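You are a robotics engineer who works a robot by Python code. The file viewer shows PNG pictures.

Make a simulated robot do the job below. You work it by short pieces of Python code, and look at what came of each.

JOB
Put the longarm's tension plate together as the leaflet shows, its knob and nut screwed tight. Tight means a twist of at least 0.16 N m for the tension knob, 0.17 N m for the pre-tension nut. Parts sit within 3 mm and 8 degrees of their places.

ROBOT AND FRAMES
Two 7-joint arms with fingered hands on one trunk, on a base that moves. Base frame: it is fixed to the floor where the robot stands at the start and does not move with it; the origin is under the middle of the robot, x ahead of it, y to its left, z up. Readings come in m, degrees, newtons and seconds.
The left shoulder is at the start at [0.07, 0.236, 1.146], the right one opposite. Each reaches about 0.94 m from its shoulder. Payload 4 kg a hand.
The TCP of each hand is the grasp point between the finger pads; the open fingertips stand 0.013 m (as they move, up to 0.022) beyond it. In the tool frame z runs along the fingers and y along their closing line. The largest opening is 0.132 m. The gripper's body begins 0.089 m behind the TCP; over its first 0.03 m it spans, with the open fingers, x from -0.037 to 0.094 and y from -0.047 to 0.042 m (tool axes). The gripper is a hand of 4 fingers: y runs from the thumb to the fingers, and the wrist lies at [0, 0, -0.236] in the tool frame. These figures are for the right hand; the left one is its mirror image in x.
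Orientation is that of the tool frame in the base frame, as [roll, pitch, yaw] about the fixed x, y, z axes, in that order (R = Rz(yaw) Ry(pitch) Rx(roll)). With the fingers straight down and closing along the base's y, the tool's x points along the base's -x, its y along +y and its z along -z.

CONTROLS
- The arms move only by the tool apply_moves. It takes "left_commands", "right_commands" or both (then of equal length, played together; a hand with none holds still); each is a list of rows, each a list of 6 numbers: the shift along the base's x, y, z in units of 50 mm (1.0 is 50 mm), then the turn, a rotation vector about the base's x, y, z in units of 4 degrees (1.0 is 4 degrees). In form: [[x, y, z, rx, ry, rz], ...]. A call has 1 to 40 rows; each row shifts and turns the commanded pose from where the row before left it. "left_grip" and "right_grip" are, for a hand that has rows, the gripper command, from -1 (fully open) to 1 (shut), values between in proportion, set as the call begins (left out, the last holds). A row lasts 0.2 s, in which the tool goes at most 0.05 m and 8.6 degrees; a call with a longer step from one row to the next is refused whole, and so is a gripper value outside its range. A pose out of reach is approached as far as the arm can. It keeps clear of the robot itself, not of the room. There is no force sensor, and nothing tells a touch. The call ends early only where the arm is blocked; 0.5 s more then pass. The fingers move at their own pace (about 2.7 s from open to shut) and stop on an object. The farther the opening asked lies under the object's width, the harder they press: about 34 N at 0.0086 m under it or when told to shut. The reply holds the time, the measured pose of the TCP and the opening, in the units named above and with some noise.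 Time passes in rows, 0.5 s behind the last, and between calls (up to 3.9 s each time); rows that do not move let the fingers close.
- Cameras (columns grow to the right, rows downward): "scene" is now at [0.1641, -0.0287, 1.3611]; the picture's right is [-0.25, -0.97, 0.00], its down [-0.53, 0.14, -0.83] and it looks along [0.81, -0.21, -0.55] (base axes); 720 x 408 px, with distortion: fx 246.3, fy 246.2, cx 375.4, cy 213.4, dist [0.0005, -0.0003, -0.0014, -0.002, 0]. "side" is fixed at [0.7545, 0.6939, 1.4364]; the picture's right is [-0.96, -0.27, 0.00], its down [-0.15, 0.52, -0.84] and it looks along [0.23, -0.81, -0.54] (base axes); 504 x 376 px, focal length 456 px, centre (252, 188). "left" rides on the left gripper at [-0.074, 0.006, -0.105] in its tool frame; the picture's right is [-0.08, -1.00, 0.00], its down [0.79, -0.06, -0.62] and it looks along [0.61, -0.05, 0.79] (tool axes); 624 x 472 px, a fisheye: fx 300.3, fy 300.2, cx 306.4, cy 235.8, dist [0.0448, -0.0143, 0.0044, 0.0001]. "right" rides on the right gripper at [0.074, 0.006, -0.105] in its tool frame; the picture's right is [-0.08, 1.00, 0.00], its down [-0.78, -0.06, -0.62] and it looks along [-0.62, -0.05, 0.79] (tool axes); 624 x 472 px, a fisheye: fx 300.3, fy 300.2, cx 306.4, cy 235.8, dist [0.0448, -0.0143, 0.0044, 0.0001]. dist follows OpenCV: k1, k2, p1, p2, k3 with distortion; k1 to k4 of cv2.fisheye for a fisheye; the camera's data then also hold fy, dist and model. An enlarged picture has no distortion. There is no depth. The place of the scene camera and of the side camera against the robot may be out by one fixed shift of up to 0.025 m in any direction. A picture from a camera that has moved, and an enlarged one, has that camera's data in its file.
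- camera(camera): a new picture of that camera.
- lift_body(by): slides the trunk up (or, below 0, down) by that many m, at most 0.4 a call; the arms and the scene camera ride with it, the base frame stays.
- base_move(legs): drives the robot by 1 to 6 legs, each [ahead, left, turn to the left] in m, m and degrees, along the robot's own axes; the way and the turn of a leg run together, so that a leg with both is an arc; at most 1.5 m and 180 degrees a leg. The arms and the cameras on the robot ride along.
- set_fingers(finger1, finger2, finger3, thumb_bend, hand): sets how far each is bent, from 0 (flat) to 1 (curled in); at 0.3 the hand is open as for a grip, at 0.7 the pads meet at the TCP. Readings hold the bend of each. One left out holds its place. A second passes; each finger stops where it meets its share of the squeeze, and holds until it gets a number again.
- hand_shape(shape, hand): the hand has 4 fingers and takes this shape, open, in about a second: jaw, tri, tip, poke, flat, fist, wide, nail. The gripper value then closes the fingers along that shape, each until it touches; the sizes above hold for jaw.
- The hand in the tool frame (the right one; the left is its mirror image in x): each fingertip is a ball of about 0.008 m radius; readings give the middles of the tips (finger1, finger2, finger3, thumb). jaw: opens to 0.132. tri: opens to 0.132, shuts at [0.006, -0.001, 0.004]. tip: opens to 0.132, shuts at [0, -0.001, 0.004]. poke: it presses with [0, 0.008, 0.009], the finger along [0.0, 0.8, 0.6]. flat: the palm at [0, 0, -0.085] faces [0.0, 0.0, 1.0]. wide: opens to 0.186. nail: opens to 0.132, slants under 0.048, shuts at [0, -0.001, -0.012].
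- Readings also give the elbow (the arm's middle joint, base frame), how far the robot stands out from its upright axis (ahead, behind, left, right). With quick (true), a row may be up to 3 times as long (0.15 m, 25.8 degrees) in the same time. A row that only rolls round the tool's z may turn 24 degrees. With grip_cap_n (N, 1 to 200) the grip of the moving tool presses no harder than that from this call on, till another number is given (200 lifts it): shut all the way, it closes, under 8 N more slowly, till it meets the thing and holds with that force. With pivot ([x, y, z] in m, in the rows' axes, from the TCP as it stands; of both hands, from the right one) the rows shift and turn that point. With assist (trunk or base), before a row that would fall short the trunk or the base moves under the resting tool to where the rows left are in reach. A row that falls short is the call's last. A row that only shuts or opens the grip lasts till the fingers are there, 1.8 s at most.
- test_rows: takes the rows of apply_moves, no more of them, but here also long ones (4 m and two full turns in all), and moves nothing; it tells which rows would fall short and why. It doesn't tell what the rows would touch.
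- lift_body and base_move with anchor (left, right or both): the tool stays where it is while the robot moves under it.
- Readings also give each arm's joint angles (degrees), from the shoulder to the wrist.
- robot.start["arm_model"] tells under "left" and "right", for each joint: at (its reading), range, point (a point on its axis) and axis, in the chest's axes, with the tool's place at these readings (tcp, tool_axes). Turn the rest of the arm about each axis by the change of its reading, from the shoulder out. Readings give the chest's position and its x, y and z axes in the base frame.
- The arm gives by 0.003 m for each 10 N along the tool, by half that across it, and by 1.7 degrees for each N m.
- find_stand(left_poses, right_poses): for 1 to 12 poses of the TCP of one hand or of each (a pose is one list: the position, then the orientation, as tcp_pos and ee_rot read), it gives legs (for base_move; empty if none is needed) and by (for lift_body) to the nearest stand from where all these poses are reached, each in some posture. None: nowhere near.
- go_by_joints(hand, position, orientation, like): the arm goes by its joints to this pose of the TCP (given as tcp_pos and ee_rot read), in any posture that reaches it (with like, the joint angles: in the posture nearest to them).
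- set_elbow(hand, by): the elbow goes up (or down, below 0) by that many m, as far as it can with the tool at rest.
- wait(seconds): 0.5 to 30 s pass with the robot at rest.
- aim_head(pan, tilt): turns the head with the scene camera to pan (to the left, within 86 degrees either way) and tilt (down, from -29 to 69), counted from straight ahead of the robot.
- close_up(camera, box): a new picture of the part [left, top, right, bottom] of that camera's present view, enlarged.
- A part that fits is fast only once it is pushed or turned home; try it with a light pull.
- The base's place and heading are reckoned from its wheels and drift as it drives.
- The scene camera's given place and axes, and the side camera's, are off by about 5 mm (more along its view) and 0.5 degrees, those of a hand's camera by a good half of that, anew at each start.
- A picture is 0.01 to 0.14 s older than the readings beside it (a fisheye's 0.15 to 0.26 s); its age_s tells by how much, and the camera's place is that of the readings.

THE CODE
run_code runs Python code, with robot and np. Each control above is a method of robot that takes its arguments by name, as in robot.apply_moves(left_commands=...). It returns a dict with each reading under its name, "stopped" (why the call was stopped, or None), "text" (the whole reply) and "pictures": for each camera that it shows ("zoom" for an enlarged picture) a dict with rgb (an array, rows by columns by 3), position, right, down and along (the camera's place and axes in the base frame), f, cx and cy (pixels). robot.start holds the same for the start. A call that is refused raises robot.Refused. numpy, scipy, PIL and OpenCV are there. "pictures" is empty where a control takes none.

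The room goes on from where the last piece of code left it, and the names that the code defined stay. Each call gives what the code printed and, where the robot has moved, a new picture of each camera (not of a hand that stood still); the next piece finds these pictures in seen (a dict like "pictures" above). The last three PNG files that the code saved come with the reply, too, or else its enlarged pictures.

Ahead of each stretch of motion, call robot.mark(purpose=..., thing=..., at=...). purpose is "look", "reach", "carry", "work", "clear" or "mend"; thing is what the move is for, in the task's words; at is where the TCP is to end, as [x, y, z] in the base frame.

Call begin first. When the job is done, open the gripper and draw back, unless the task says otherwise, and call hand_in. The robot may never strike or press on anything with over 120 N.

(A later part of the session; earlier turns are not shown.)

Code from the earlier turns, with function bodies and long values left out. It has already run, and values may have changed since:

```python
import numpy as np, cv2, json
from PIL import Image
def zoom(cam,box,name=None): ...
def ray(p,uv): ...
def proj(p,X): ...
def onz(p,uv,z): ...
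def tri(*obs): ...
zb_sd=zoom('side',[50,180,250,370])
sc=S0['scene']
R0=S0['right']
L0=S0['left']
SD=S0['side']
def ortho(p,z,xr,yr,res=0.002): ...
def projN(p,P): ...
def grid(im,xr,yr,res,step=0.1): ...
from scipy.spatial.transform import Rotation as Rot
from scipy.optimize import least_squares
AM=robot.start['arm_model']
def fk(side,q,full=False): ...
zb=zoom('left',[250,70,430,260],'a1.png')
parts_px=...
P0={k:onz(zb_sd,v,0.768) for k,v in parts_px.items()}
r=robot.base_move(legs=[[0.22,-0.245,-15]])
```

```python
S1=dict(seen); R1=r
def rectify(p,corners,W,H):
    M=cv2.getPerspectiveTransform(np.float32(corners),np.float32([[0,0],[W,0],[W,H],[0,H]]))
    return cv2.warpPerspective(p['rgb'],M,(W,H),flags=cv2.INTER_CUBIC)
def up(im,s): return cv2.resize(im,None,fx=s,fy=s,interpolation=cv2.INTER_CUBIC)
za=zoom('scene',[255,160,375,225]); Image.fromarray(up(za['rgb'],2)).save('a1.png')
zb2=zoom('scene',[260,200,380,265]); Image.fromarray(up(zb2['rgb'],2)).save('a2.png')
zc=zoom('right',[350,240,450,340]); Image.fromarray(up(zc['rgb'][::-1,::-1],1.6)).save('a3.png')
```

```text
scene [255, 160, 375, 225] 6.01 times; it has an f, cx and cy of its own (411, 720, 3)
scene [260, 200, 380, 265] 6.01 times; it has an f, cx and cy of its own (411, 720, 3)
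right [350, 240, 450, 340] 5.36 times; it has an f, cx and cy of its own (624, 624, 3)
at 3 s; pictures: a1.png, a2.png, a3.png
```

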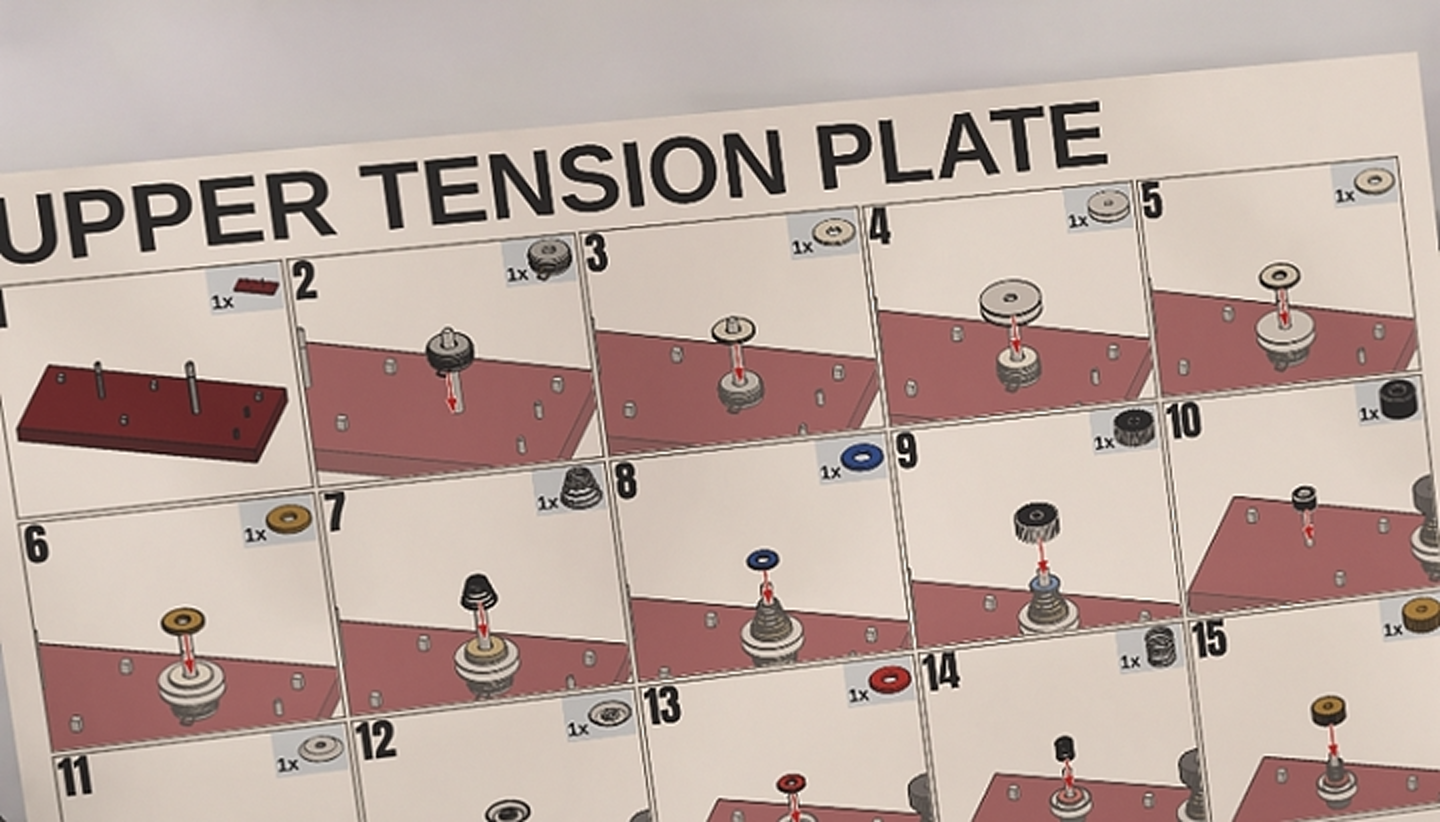

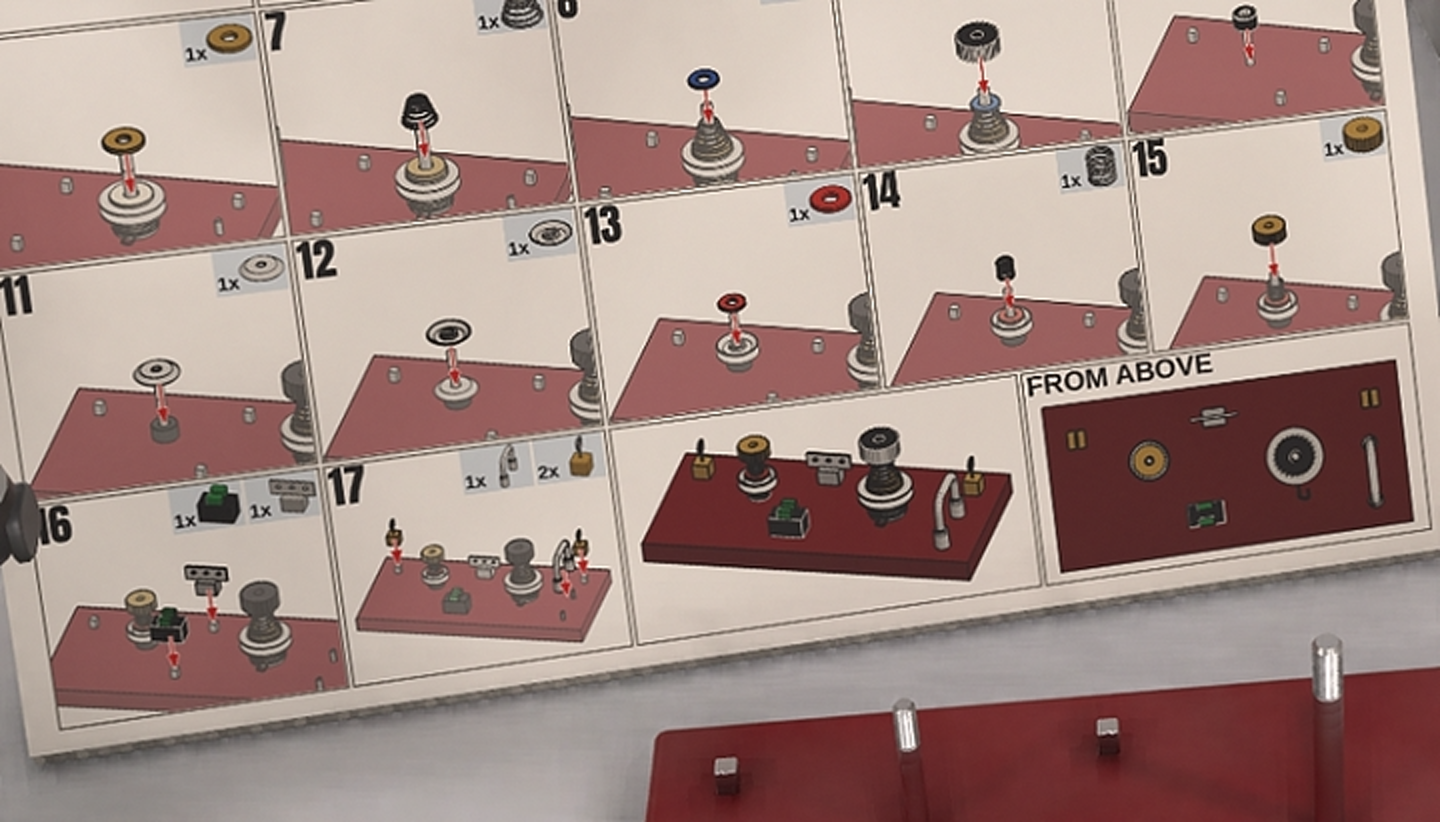

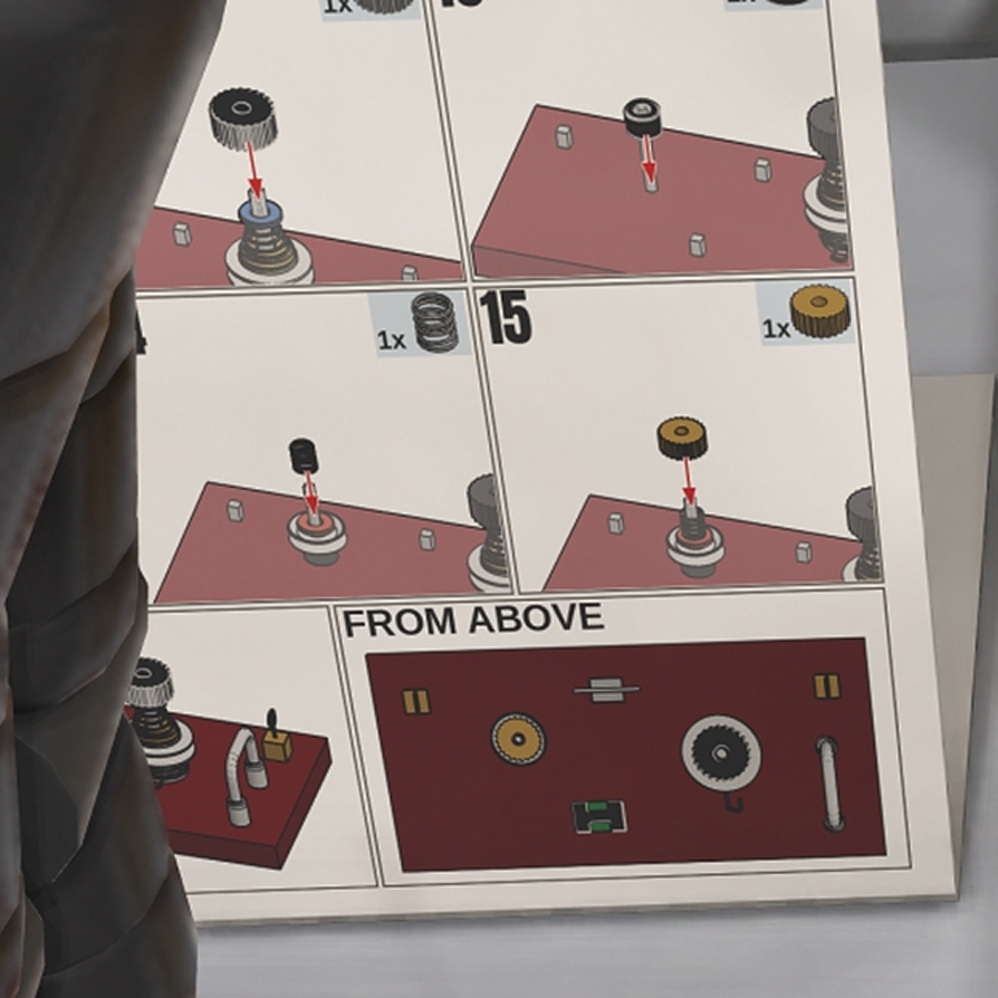

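```python
nv=np.array([np.cos(np.radians(-15)),np.sin(np.radians(-15)),0]); tv=np.array([-nv[1],nv[0],0])
def nt(P): return np.array([P@nv,P@tv,P[2]]).round(3)
Rr=S1['right'];Ll=S1['left'];Sc=S1['scene']
zr=zoom('right',[420,0,560,130],'a1.png')
zl=zoom('left',[230,10,400,150],'a2.png')
print('wheel1',nt(tri((Rr,(443,66)),(R0,(378,54)))[0]),nt(onz(Rr,(443,66),0.03)))
print('wheel2',nt(tri((Rr,(490,112)),(R0,(335,121)),(Ll,(292,38)))[0]))
print('handle low',tri((Rr,(337,89)),(R0,(211,133)),(Sc,(341,388))), nt(tri((Rr,(402,82)),(R0,(270,139)),(Sc,(341,388)))[0]))
print('handle top',nt(tri((Rr,(466,123)),(R0,(249,209)),(Sc,(329,325)))[0]))
print('desk edge',[nt(onz(Rr,uv,0.75)) for uv in [(312,143),(400,140),(600,147)]])
print('back tip',nt(tri((Ll,(248,217)),(L0,(461,118)),(R0,(432,66)))[0]))
print('rotor top',nt(tri((Sc,(423,143)),(sc,(533,130)),(SD,(317,18)))[0]))
print('robot',nt(np.array([0.1853,-0.2686,0])))
```

```text
right [420, 0, 560, 130] 1.97 times; it has an f, cx and cy of its own (624, 624, 3)
left [230, 10, 400, 150] 2.95 times; it has an f, cx and cy of its own (624, 624, 3)
wheel1 [0.666 0.012 0.184] [0.82  0.017 0.03 ]
wheel2 [ 0.821 -0.015  0.403]
handle low (array([ 0.71  , -0.5453,  0.377 ]), [0.09, 0.0382, 0.1244]) [ 0.855 -0.217  0.264]
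handle top [ 0.855 -0.215  0.686]
desk edge [array([ 0.863, -0.504,  0.75 ]), array([ 0.864, -0.364,  0.75 ]), array([0.857, 0.1  , 0.75 ])]
back tip [0.517 0.042 0.716]
rotor top [ 1.175 -0.604  1.096]
robot [ 0.249 -0.211  0.   ]
at 3 s; pictures: a1.png, a2.png
```

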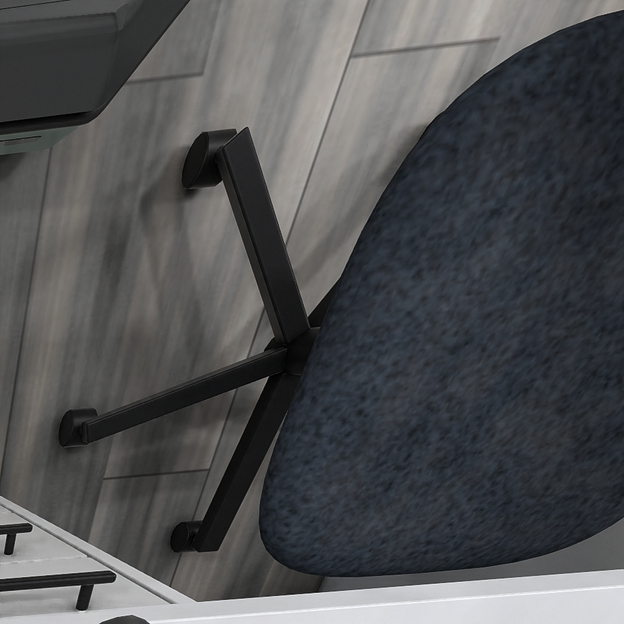

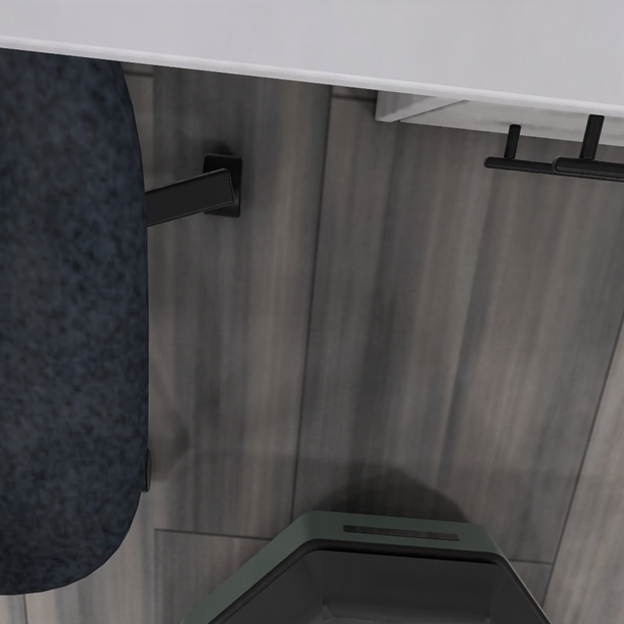

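```python
print('wheelA',[nt(onz(zl,uv,0.03)) for uv in [(241,157),(240,217)]])
print('wheelB',[nt(onz(zl,uv,0.03)) for uv in [(151,450),(151,490)]])
print('wheelB r',[nt(onz(zr,uv,0.03)) for uv in [(185,185),(203,132)]])
print('handle',nt(onz(zl,(487,169),0.264)))
for z in [0.03,0.05,0.15]: print('base',z,[nt(onz(zl,uv,z)) for uv in [(312,511),(480,524),(190,612)]],[nt(onz(zl,uv,z+0.1)) for uv in [(308,542),(498,555)]])
print('seat',[nt(onz(zl,uv,0.45)) for uv in [(148,300),(140,500),(0,595)]])
def rpy2R(rpy): return Rot.from_euler('xyz',rpy,degrees=True).as_matrix()
def R2rpy(R): return Rot.from_matrix(R).as_euler('xyz',degrees=True)
def ik(side,P,R,chestP,chestR,q0,w0=1e-3,margin=2):
    rg=np.array(AM[side]['range']); Pl=chestR.T@(np.array(P)-chestP); Rl=chestR.T@R
    q0=np.clip(np.array(q0,float),rg[:,0]+margin+0.01,rg[:,1]-margin-0.01)
    def f(q):
        p,r=fk(side,q)
        return np.r_[(p-Pl)*100,Rot.from_matrix(r@Rl.T).as_rotvec()*20,np.radians(q-q0)*w0]
    s=least_squares(f,q0,bounds=(rg[:,0]+margin,rg[:,1]-margin))
    e=f(s.x); return s.x,np.linalg.norm(e[:3])/100,np.degrees(np.linalg.norm(e[3:6])/20)
for hd,cn,ct in [(-15,0.565,-0.205),(-25,0.552,-0.21),(-35,0.545,-0.21),(-60,0.565,-0.205)]:
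    c=cn*nv+ct*tv; Rc=Rot.from_euler('z',hd,degrees=True).as_matrix(); sh=c+Rc@np.array([0.066,0.236,0])
    print(hd,{k:round(float(np.hypot(*(v-sh)[:2])),3) for k,v in P0.items() if np.hypot(*(v-sh)[:2])>0.57},np.hypot(*(np.array([0.833,-0.6,0])-sh)[:2]))
```

```text
wheelA [array([0.857, 0.001, 0.03 ]), array([ 0.807, -0.001,  0.03 ])]
wheelB [array([0.568, 0.096, 0.03 ]), array([0.521, 0.096, 0.03 ])]
wheelB r [array([0.549, 0.092, 0.03 ]), array([0.502, 0.098, 0.03 ])]
handle [ 0.865 -0.21   0.264]
base 0.03 [array([ 0.511, -0.108,  0.03 ]), array([ 0.511, -0.325,  0.03 ]), array([0.364, 0.045, 0.03 ])] [array([ 0.504, -0.101,  0.13 ]), array([ 0.507, -0.33 ,  0.13 ])]
base 0.05 [array([ 0.517, -0.107,  0.05 ]), array([ 0.517, -0.32 ,  0.05 ]), array([0.372, 0.043, 0.05 ])] [array([ 0.511, -0.1  ,  0.15 ]), array([ 0.513, -0.324,  0.15 ])]
base 0.15 [array([ 0.546, -0.101,  0.15 ]), array([ 0.547, -0.295,  0.15 ]), array([0.415, 0.036, 0.15 ])] [array([ 0.544, -0.094,  0.25 ]), array([ 0.546, -0.297,  0.25 ])]
seat [array([0.772, 0.049, 0.45 ]), array([0.633, 0.057, 0.45 ]), array([0.545, 0.179, 0.45 ])]
-15 {'felt1': 0.595, 'guide': 0.675, 'cone': 0.664, 'nut': 0.61, 'knob': 0.623, 'sensor': 0.592, 'spacer': 0.6} 0.5139776553507769
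-25 {'felt1': 0.595, 'guide': 0.671, 'cone': 0.657, 'nut': 0.604, 'knob': 0.613, 'sensor': 0.578, 'spacer': 0.58} 0.4813742370652886
-35 {'felt1': 0.597, 'guide': 0.668, 'cone': 0.651, 'nut': 0.599, 'knob': 0.605} 0.44586370515455814
-60 {'felt1': 0.624, 'disc_dome': 0.572, 'guide': 0.678, 'cone': 0.651, 'nut': 0.604, 'knob': 0.597} 0.33290596714469967
at 3 s; pictures: none, as the robot has not moved
```

```python
r=robot.base_move(legs=[[0.322,0.014,0]])
print(r['text']); R2=r
```

```text
time: 5.3
left_tcp_pos: [1.0474, -0.3079, 1.0871]
left_ee_rot: [-180.0, 0.0, 165.6]
left_width: 0.1319
left_shape: jaw
left_bend: [0.3, 0.3, 0.3, 0.3]
left_fingertips: [[-0.0232, 0.0739, 0.0048], [-0.0002, 0.0742, 0.0058], [0.0233, 0.0737, 0.0057], [-0.0002, -0.0758, 0.0036]]
left_joint angles: [138.6, 23.8, -119.6, 91.2, -83.8, 43.1, -122.0]
left_elbow: [0.8677, -0.0746, 1.3818]
right_tcp_pos: [0.923, -0.7531, 1.0894]
right_ee_rot: [179.9, 0.0, 165.6]
right_width: 0.1317
right_shape: jaw
right_bend: [0.3, 0.3, 0.3, 0.3]
right_fingertips: [[0.0234, 0.0736, 0.0045], [0.0004, 0.0739, 0.0048], [-0.023, 0.0742, 0.0048], [0.0002, -0.0748, 0.0037]]
right_joint angles: [-31.7, 146.2, 43.8, 94.0, -81.6, 44.5, 43.9]
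right_elbow: [0.6266, -0.7929, 1.3884]
trunk travel left (down, up): [-0.625, 0.315]
robot x, y, heading: [0.4936, -0.3354, -14.2]
stands out: [0.632, 0.288, 0.431, 0.496]
chest position: [0.4931, -0.3383, 1.1455]
chest axes: [[0.9686, -0.2485, -0.0018], [0.2485, 0.9686, 0.0007], [0.0016, -0.0011, 1.0]]
head pan, tilt: [-14.4, 33.2]
at 5 s; pictures: scene, right, left, side
```

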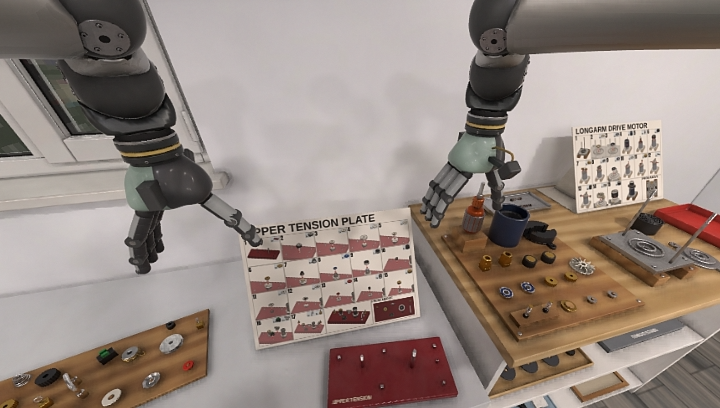

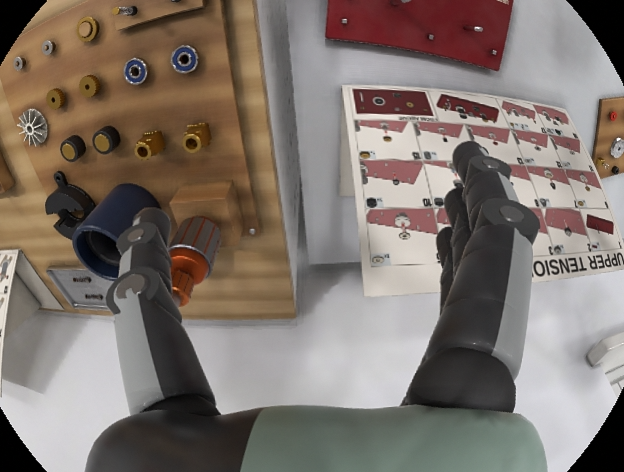

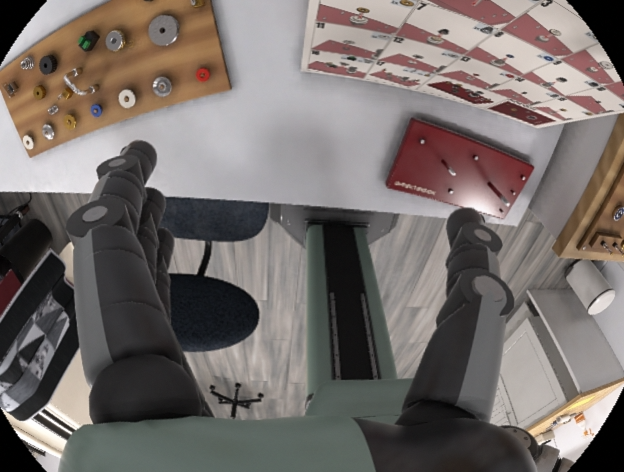

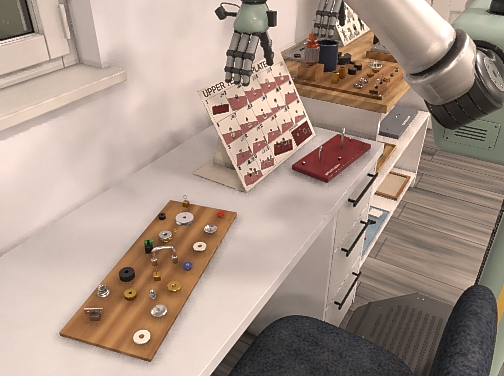

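```python
S2=dict(seen)
robot.mark(purpose='look',thing='parts board and tension plate',at=[1.047,-0.308,1.087])
r=robot.aim_head(pan=15,tilt=54)
print(r['text'])
for i in range(5):
    q=robot.camera(camera='left'); p=q['pictures']['left']
    print(q.keys() if i==0 else '',p['position'],p['along'],p['right'],q.get('left_tcp_pos'),q.get('left_ee_rot'),q.get('time'))
print(q['text'])
```

```text
time: 6.7
left_tcp_pos: [1.0509, -0.3076, 1.086]
left_ee_rot: [-180.0, -0.1, 165.6]
left_width: 0.1319
left_shape: jaw
left_bend: [0.3, 0.3, 0.3, 0.3]
left_fingertips: [[-0.0232, 0.0739, 0.0048], [-0.0002, 0.0742, 0.0058], [0.0233, 0.0737, 0.0057], [-0.0002, -0.0758, 0.0036]]
left_joint angles: [138.5, 23.7, -119.7, 91.0, -83.8, 43.1, -122.1]
left_elbow: [0.8677, -0.0746, 1.3818]
right_tcp_pos: [0.9262, -0.7522, 1.0894]
right_ee_rot: [179.9, -0.1, 165.6]
right_width: 0.1317
right_shape: jaw
right_bend: [0.3, 0.3, 0.3, 0.3]
right_fingertips: [[0.0234, 0.0736, 0.0045], [0.0004, 0.0739, 0.0048], [-0.023, 0.0742, 0.0048], [0.0002, -0.0748, 0.0037]]
right_joint angles: [-31.8, 146.3, 43.8, 93.9, -81.6, 44.6, 43.9]
right_elbow: [0.6281, -0.7963, 1.3925]
trunk travel left (down, up): [-0.625, 0.315]
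robot x, y, heading: [0.4937, -0.3354, -14.2]
stands out: [0.635, 0.288, 0.431, 0.495]
chest position: [0.4943, -0.338, 1.145]
chest axes: [[0.9686, -0.2484, -0.0035], [0.2484, 0.9686, 0.0004], [0.0033, -0.0013, 1.0]]
head pan, tilt: [14.9, 53.9]
dict_keys(['stopped', 'text', 'taken', 'pictures']) [ 1.1232 -0.32    1.1911] [-0.6104  0.1076 -0.7848] [-0.1726 -0.985  -0.001 ] None None None
 [ 1.1232 -0.32    1.1911] [-0.6104  0.1076 -0.7848] [-0.1726 -0.985  -0.001 ] None None None
 [ 1.1232 -0.32    1.1911] [-0.6104  0.1076 -0.7848] [-0.1726 -0.985  -0.001 ] None None None
 [ 1.1232 -0.32    1.1911] [-0.6104  0.1076 -0.7848] [-0.1726 -0.985  -0.001 ] None None None
 [ 1.1232 -0.32    1.1911] [-0.6104  0.1076 -0.7848] [-0.1726 -0.985  -0.001 ] None None None
taken
at 7 s; pictures: scene, side
```

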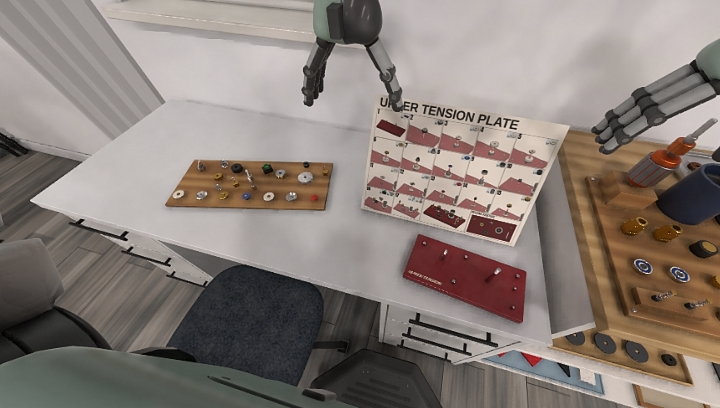

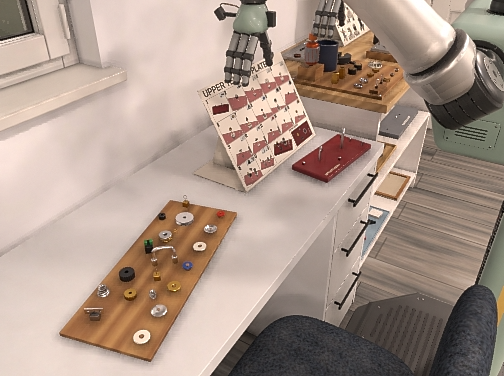

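```python
R3=r
def cam(name): return robot.camera(camera=name)['pictures'][name]
def zoomat(name,X,full=None,mag=6.0,save=None,upf=1.0):
    # enlarged picture about the world point X
    p=full or cam(name); u,v=proj(p,X); H,W=p['rgb'].shape[:2]
    if name=='scene': w,h=W/mag,H/mag
    elif name=='side': w,h=W/mag,H/mag
    else: w=h=W/mag
    x0=int(round(min(max(u-w/2,0),W-w))); y0=int(round(min(max(v-h/2,0),H-h)))
    z=robot.close_up(camera=name,box=[x0,y0,int(x0+round(w)),int(y0+round(h))])['pictures']['zoom']
    if save: Image.fromarray(up(z['rgb'],upf) if upf!=1 else z['rgb']).save(save)
    return z
C3={n:cam(n) for n in ['scene','left','right','side']}
print(S2['left']['position'],C3['left']['position'])
A1=zoomat('left',[1.14,-0.09,0.77],save='a1.png',upf=1.6)
A2=zoomat('scene',[1.15,0.10,0.77],save='a2.png',upf=2)
A3=zoomat('scene',[1.15,-0.07,0.77],save='a3.png',upf=2)
for a in (A1,A2,A3): print({k:v for k,v in a.items() if k!='rgb'})
```

```text
[ 1.1202 -0.3199  1.1924] [ 1.1232 -0.32    1.1911]
{'position': array([ 1.1232, -0.32  ,  1.1911]), 'right': array([-0.1726, -0.985 , -0.001 ]), 'down': array([-0.7731,  0.1349,  0.6198]), 'along': array([-0.6104,  0.1076, -0.7848]), 'f': 915.9, 'cx': 986.6, 'cy': 1024.0, 'age_s': 0.171}
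{'position': array([ 0.6338, -0.3494,  1.324 ]), 'right': array([ 0.0097, -1.    , -0.0013]), 'down': array([-0.8103, -0.0071, -0.586 ]), 'along': array([ 0.586 ,  0.0068, -0.8103]), 'f': 1487.1, 'cx': 1233.6, 'cy': 394.0, 'age_s': 0.104}
{'position': array([ 0.6338, -0.3494,  1.324 ]), 'right': array([ 0.0097, -1.    , -0.0013]), 'down': array([-0.8103, -0.0071, -0.586 ]), 'along': array([ 0.586 ,  0.0068, -0.8103]), 'f': 1484.0, 'cx': 896.5, 'cy': 394.3, 'age_s': 0.104}
at 7 s; pictures: a1.png, a2.png, a3.png
```

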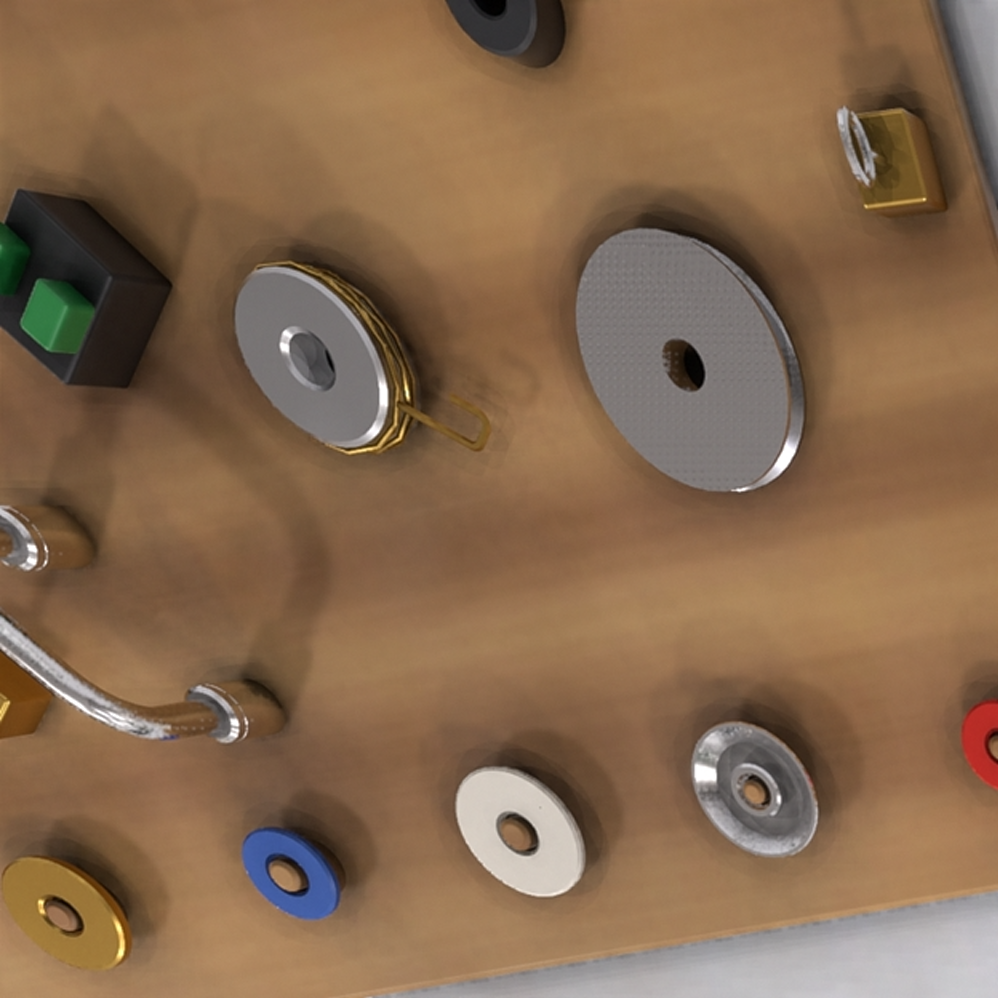

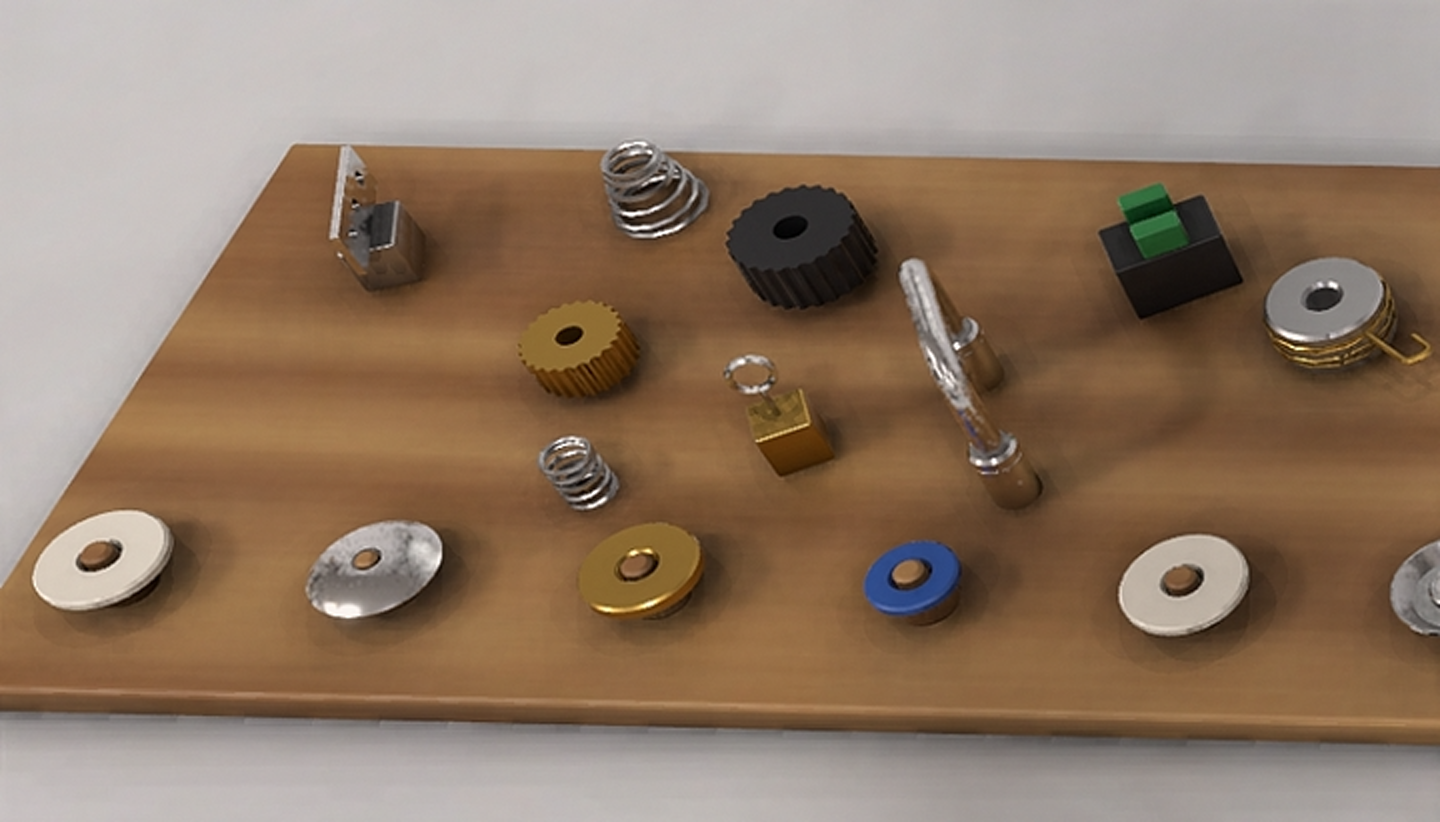

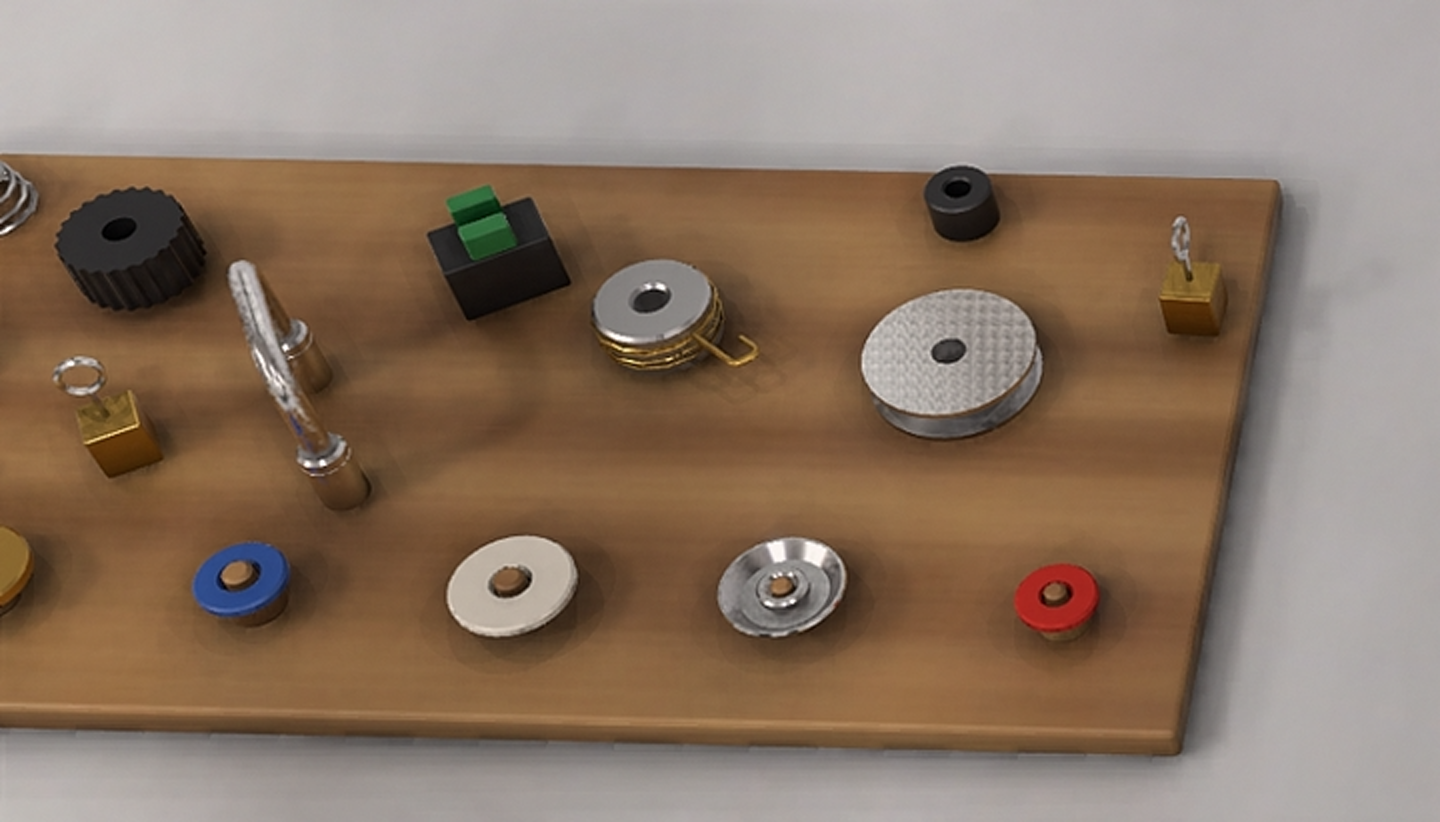

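```python
B1=zoomat('left',[0.86,-0.54,0.79],mag=4.2,save='a1.png',upf=1.6)
B2=zoomat('scene',[0.86,-0.54,0.79],mag=4.6,save='a2.png',upf=2)
B3=zoomat('right',[0.9,-0.56,0.79],mag=3.3,save='a3.png',upf=1.6)
```

```text
at 7 s; pictures: a1.png, a2.png, a3.png
```

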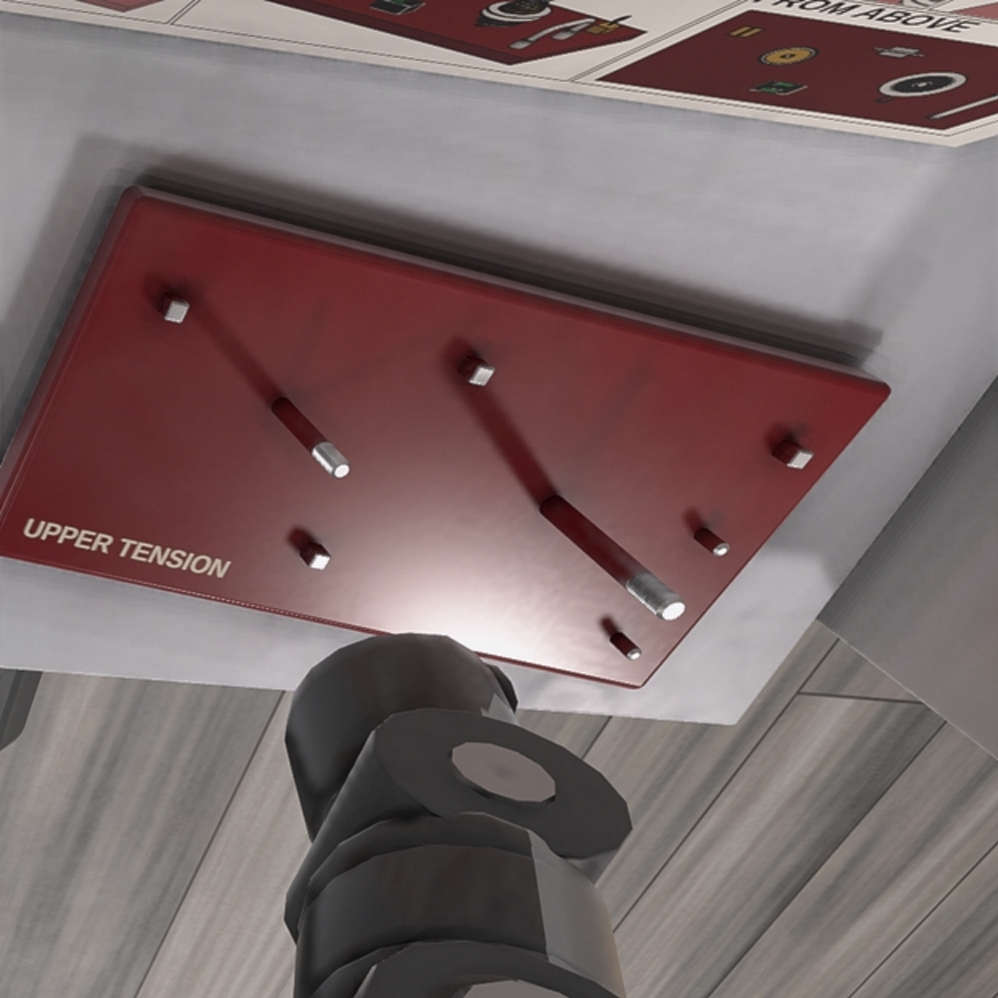

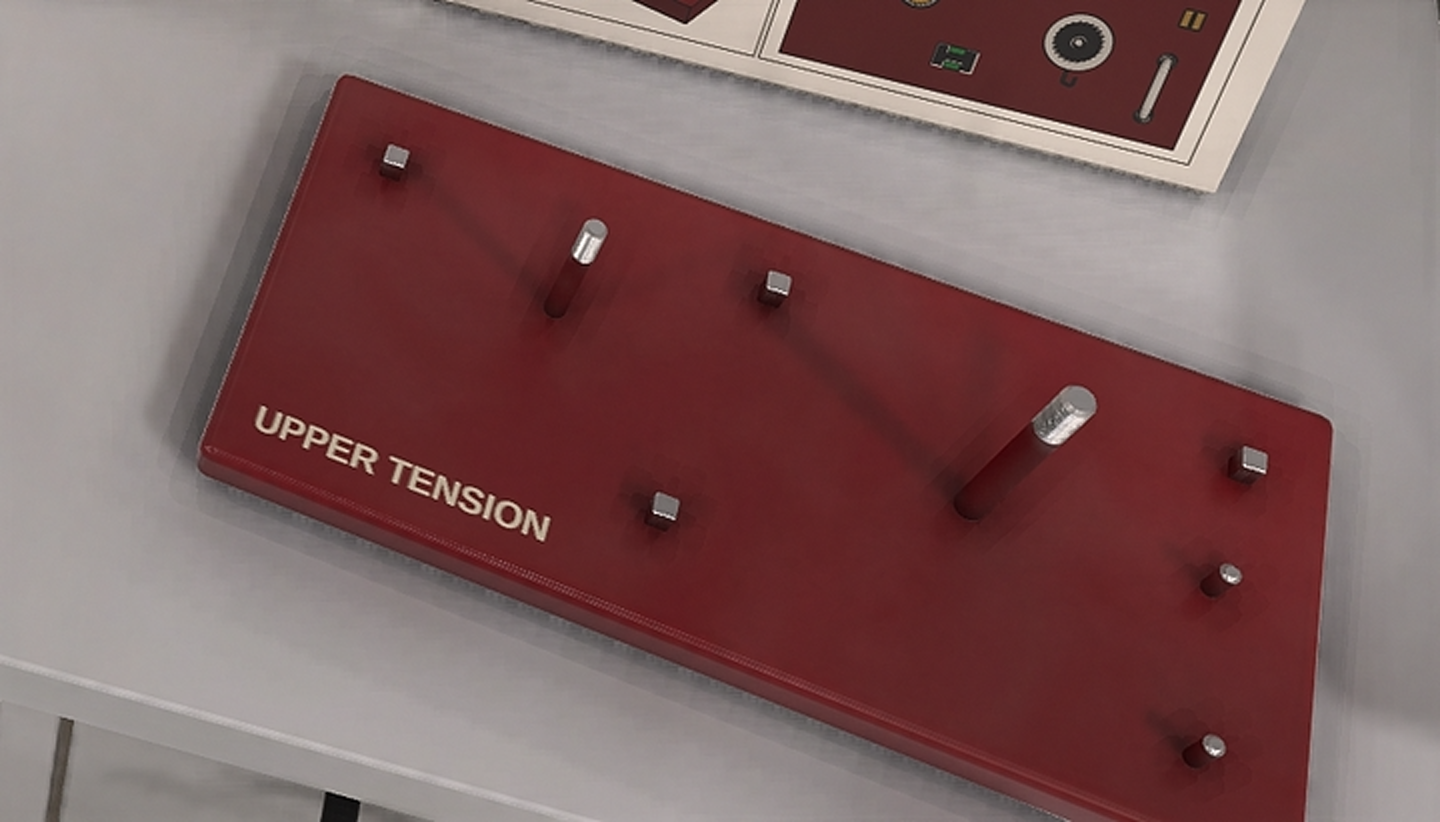

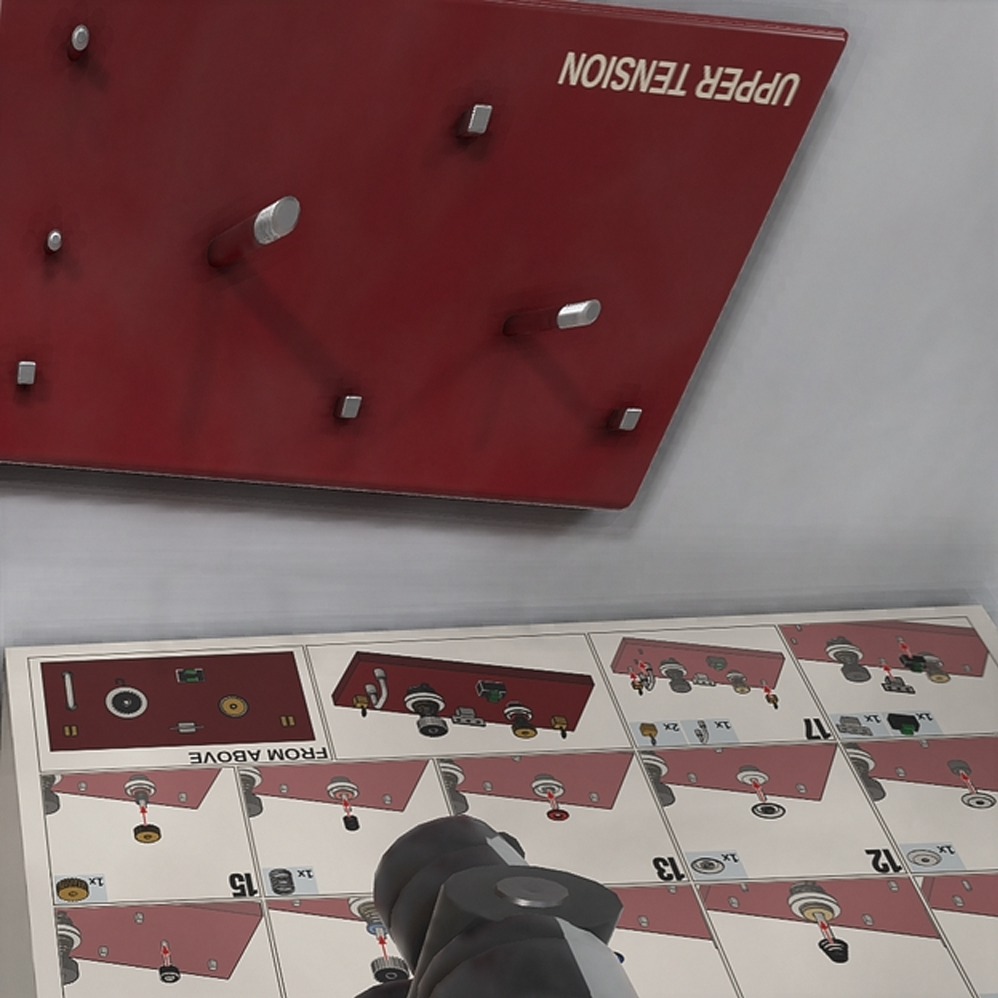

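```python
def U(uv,s): return (uv[0]/s,uv[1]/s)
F={'main':((674,609),(1079,402),(286,212)),'pre':((342,470),(594,229),(592,310)),'pegL':((176,311),(396,156),(630,419)),'pegB':((481,375),(778,282),(351,407)),
'pegF':((319,561),(665,504),(480,119)),'pegR':((799,459),(1254,459),(26,373)),'h1':((723,550),(1231,573),(54,240)),'h2':((635,654),(1215,745),(80,37))}
PL={}
for k,(a,b,c) in F.items():
    x1=tri((B1,U(a,1.6)),(B3,U(c,1.6))); x2=tri((B1,U(a,1.6)),(B2,U(b,2))); x3=tri((B3,U(c,1.6)),(B2,U(b,2)))
    PL[k]=x1[0]; print(k,x1,x2,x3)
G={'check':((307,358),(651,298)),'wheel':((684,364),(949,350)),'felt2':((518,833),(511,583)),'dish':((755,791),(781,587)),'blue':((289,875),(240,577))}
for k,(a,b) in G.items(): print(k,tri((A1,U(a,1.6)),(A3,U(b,2))))
```

```text
main (array([ 0.8471, -0.6049,  0.8283]), [0.0013, 0.0013]) (array([ 0.8464, -0.6095,  0.8262]), [0.0019, 0.0019]) (array([ 0.845 , -0.6068,  0.8343]), [0.0013, 0.0013])
pre (array([ 0.9005, -0.5075,  0.8073]), [0.0016, 0.0016]) (array([ 0.9013, -0.5101,  0.8061]), [0.0013, 0.0013]) (array([ 0.8986, -0.5094,  0.8124]), [0.0001, 0.0001])
pegL (array([ 0.9423, -0.4678,  0.7678]), [0.0017, 0.0017]) (array([ 0.9437, -0.4701,  0.7675]), [0.0014, 0.0014]) (array([ 0.9401, -0.4702,  0.7739]), [0.0004, 0.0004])
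pegB (array([ 0.905 , -0.5653,  0.7682]), [0.0012, 0.0012]) (array([ 0.9055, -0.5687,  0.7673]), [0.0021, 0.0021]) (array([ 0.9028, -0.5676,  0.7753]), [0.0005, 0.0005])
pegF (array([ 0.8435, -0.5245,  0.7679]), [0.0013, 0.0013]) (array([ 0.8437, -0.5277,  0.7665]), [0.0018, 0.0018]) (array([ 0.842 , -0.5269,  0.7739]), [0.0007, 0.0007])
pegR (array([ 0.8569, -0.6757,  0.7681]), [0.0007, 0.0007]) (array([ 0.8563, -0.6805,  0.7669]), [0.0027, 0.0027]) (array([ 0.855 , -0.6772,  0.7765]), [0.0015, 0.0015])
h1 (array([ 0.8268, -0.6594,  0.7713]), [0.0008, 0.0008]) (array([ 0.8258, -0.664 ,  0.7694]), [0.0022, 0.0022]) (array([ 0.8251, -0.6608,  0.778 ]), [0.0017, 0.0017])
h2 (array([ 0.7859, -0.6422,  0.7707]), [0.0009, 0.0009]) (array([ 0.7845, -0.6472,  0.7685]), [0.0024, 0.0024]) (array([ 0.7845, -0.644 ,  0.7773]), [0.0019, 0.0019])
check (array([ 1.1927, -0.0454,  0.7657]), [0.0031, 0.0031])
wheel (array([ 1.1776, -0.1258,  0.7633]), [0.0027, 0.0027])
felt2 (array([ 1.1001, -0.0305,  0.7599]), [0.0028, 0.0028])
dish (array([ 1.0983, -0.0979,  0.7617]), [0.0026, 0.0026])
blue (array([1.1017, 0.0371, 0.7591]), [0.0032, 0.0032])
at 7 s; pictures: none, as the robot has not moved
```

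```python
chP=np.array(R3['chest position']); chR=np.array(R3['chest axes']).T
print(chR)
print(chP+chR@fk('left',R3['left_joint angles'])[0],R3['left_tcp_pos'])
def Rdown(psi): return rpy2R([180,0,psi])
q0=R3['left_joint angles']
for dz in [0,-0.08]:
  cp=chP+[0,0,dz]
  for name,P,psis in [('check',[1.193,-0.045,0.765],[150,195,240,285]),('knob',[1.21,0.09,0.765],[195,240,285]),('main',[0.847,-0.605,0.84],[110,160,210,260])]:
    for psi in psis:
        q,e,a=ik('left',P,Rdown(psi),cp,chR,q0,w0=0.02)
        _,_,pts=fk('left',q,True)
        print(dz,name,psi,q.round(0),round(e,4),round(a,1),(cp+chR@pts[3]).round(2))
for z in [0.76]:
    print('hook',onz(A3,U((697,337),2),0.763),onz(A3,U((737,362),2),0.763),onz(A3,U((651,298),2),0.7657))
    print(tri((A1,U((481,447),1.6)),(A3,U((737,362),2))),tri((A1,U((401,407),1.6)),(A3,U((697,337),2))))
```

```text
[[ 0.9686  0.2484  0.0033]
 [-0.2484  0.9686 -0.0013]
 [-0.0035  0.0004  1.    ]]
[ 1.0459 -0.3072  1.0872] [1.0509, -0.3076, 1.086]
0 check 150 [ 108.   40. -145.   68.  -53.   28. -165.] 0.0 0.0 [0.93 0.01 1.2 ]
0 check 195 [ 105.   42. -137.   66.  -59.   25. -125.] 0.0 0.0 [0.93 0.02 1.19]
0 check 240 [ 101.   44. -129.   64.  -65.   21.  -84.] 0.0 0.0 [0.93 0.02 1.18]
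0 check 285 [  98.   45. -122.   62.  -69.   17.  -42.] 0.0 0.0 [0.93 0.03 1.16]
0 knob 195 [ 100.   44. -145.   45.  -57.   38. -142.] 0.0 0.0 [0.93 0.03 1.17]
0 knob 240 [  97.   44. -138.   41.  -63.   35. -102.] 0.0 0.0 [0.93 0.03 1.15]
0 knob 285 [  93.   44. -128.   36.  -69.   30.  -64.] 0.0 0.0 [0.93 0.03 1.14]
0 main 110 [ 114.  -19. -114.   86.  -59.   25. -128.] 0.0 0.0 [ 0.87 -0.34  1.27]
0 main 160 [ 109.  -18. -109.   84.  -67.   21.  -82.] 0.0 0.0 [ 0.88 -0.33  1.24]
0 main 210 [ 105.  -17. -105.   83.  -72.   17.  -35.] 0.0 0.0 [ 0.89 -0.33  1.22]
0 main 260 [ 102.  -16. -101.   82.  -77.   14.   13.] 0.0 0.0 [ 0.89 -0.33  1.21]
-0.08 check 150 [ 117.   41. -145.   70.  -62.   31. -168.] 0.0 0.0 [0.92 0.02 1.17]
-0.08 check 195 [ 114.   42. -139.   68.  -66.   28. -127.] 0.0 0.0 [0.92 0.02 1.16]
-0.08 check 240 [ 111.   44. -131.   66.  -72.   24.  -85.] 0.0 0.0 [0.92 0.03 1.14]
-0.08 check 285 [ 108.   45. -124.   65.  -76.   20.  -42.] 0.0 0.0 [0.92 0.03 1.13]
-0.08 knob 195 [ 109.   44. -145.   46.  -68.   38. -148.] 0.0 0.0 [0.92 0.03 1.13]
-0.08 knob 240 [ 108.   44. -142.   44.  -70.   36. -106.] 0.0 0.0 [0.92 0.03 1.12]
-0.08 knob 285 [ 104.   45. -132.   39.  -77.   31.  -66.] 0.0 0.0 [0.93 0.03 1.11]
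-0.08 main 110 [ 123.  -17. -109.   87.  -62.   33. -129.] 0.0 0.0 [ 0.85 -0.32  1.23]
-0.08 main 160 [ 118.  -16. -104.   85.  -70.   29.  -83.] 0.0 0.0 [ 0.87 -0.32  1.21]
-0.08 main 210 [ 114.  -16. -100.   83.  -76.   25.  -36.] 0.0 0.0 [ 0.88 -0.32  1.2 ]
-0.08 main 260 [111. -15. -97.  82. -80.  22.  12.] 0.0 0.0 [ 0.88 -0.32  1.18]
hook [ 1.1832 -0.0558  0.763 ] [ 1.1742 -0.0683  0.763 ] [ 1.1947 -0.0418  0.7657]
(array([ 1.1726, -0.0717,  0.7629]), [0.0032, 0.0032]) (array([ 1.1821, -0.0586,  0.7624]), [0.0028, 0.0028])
at 7 s; pictures: none, as the robot has not moved
```

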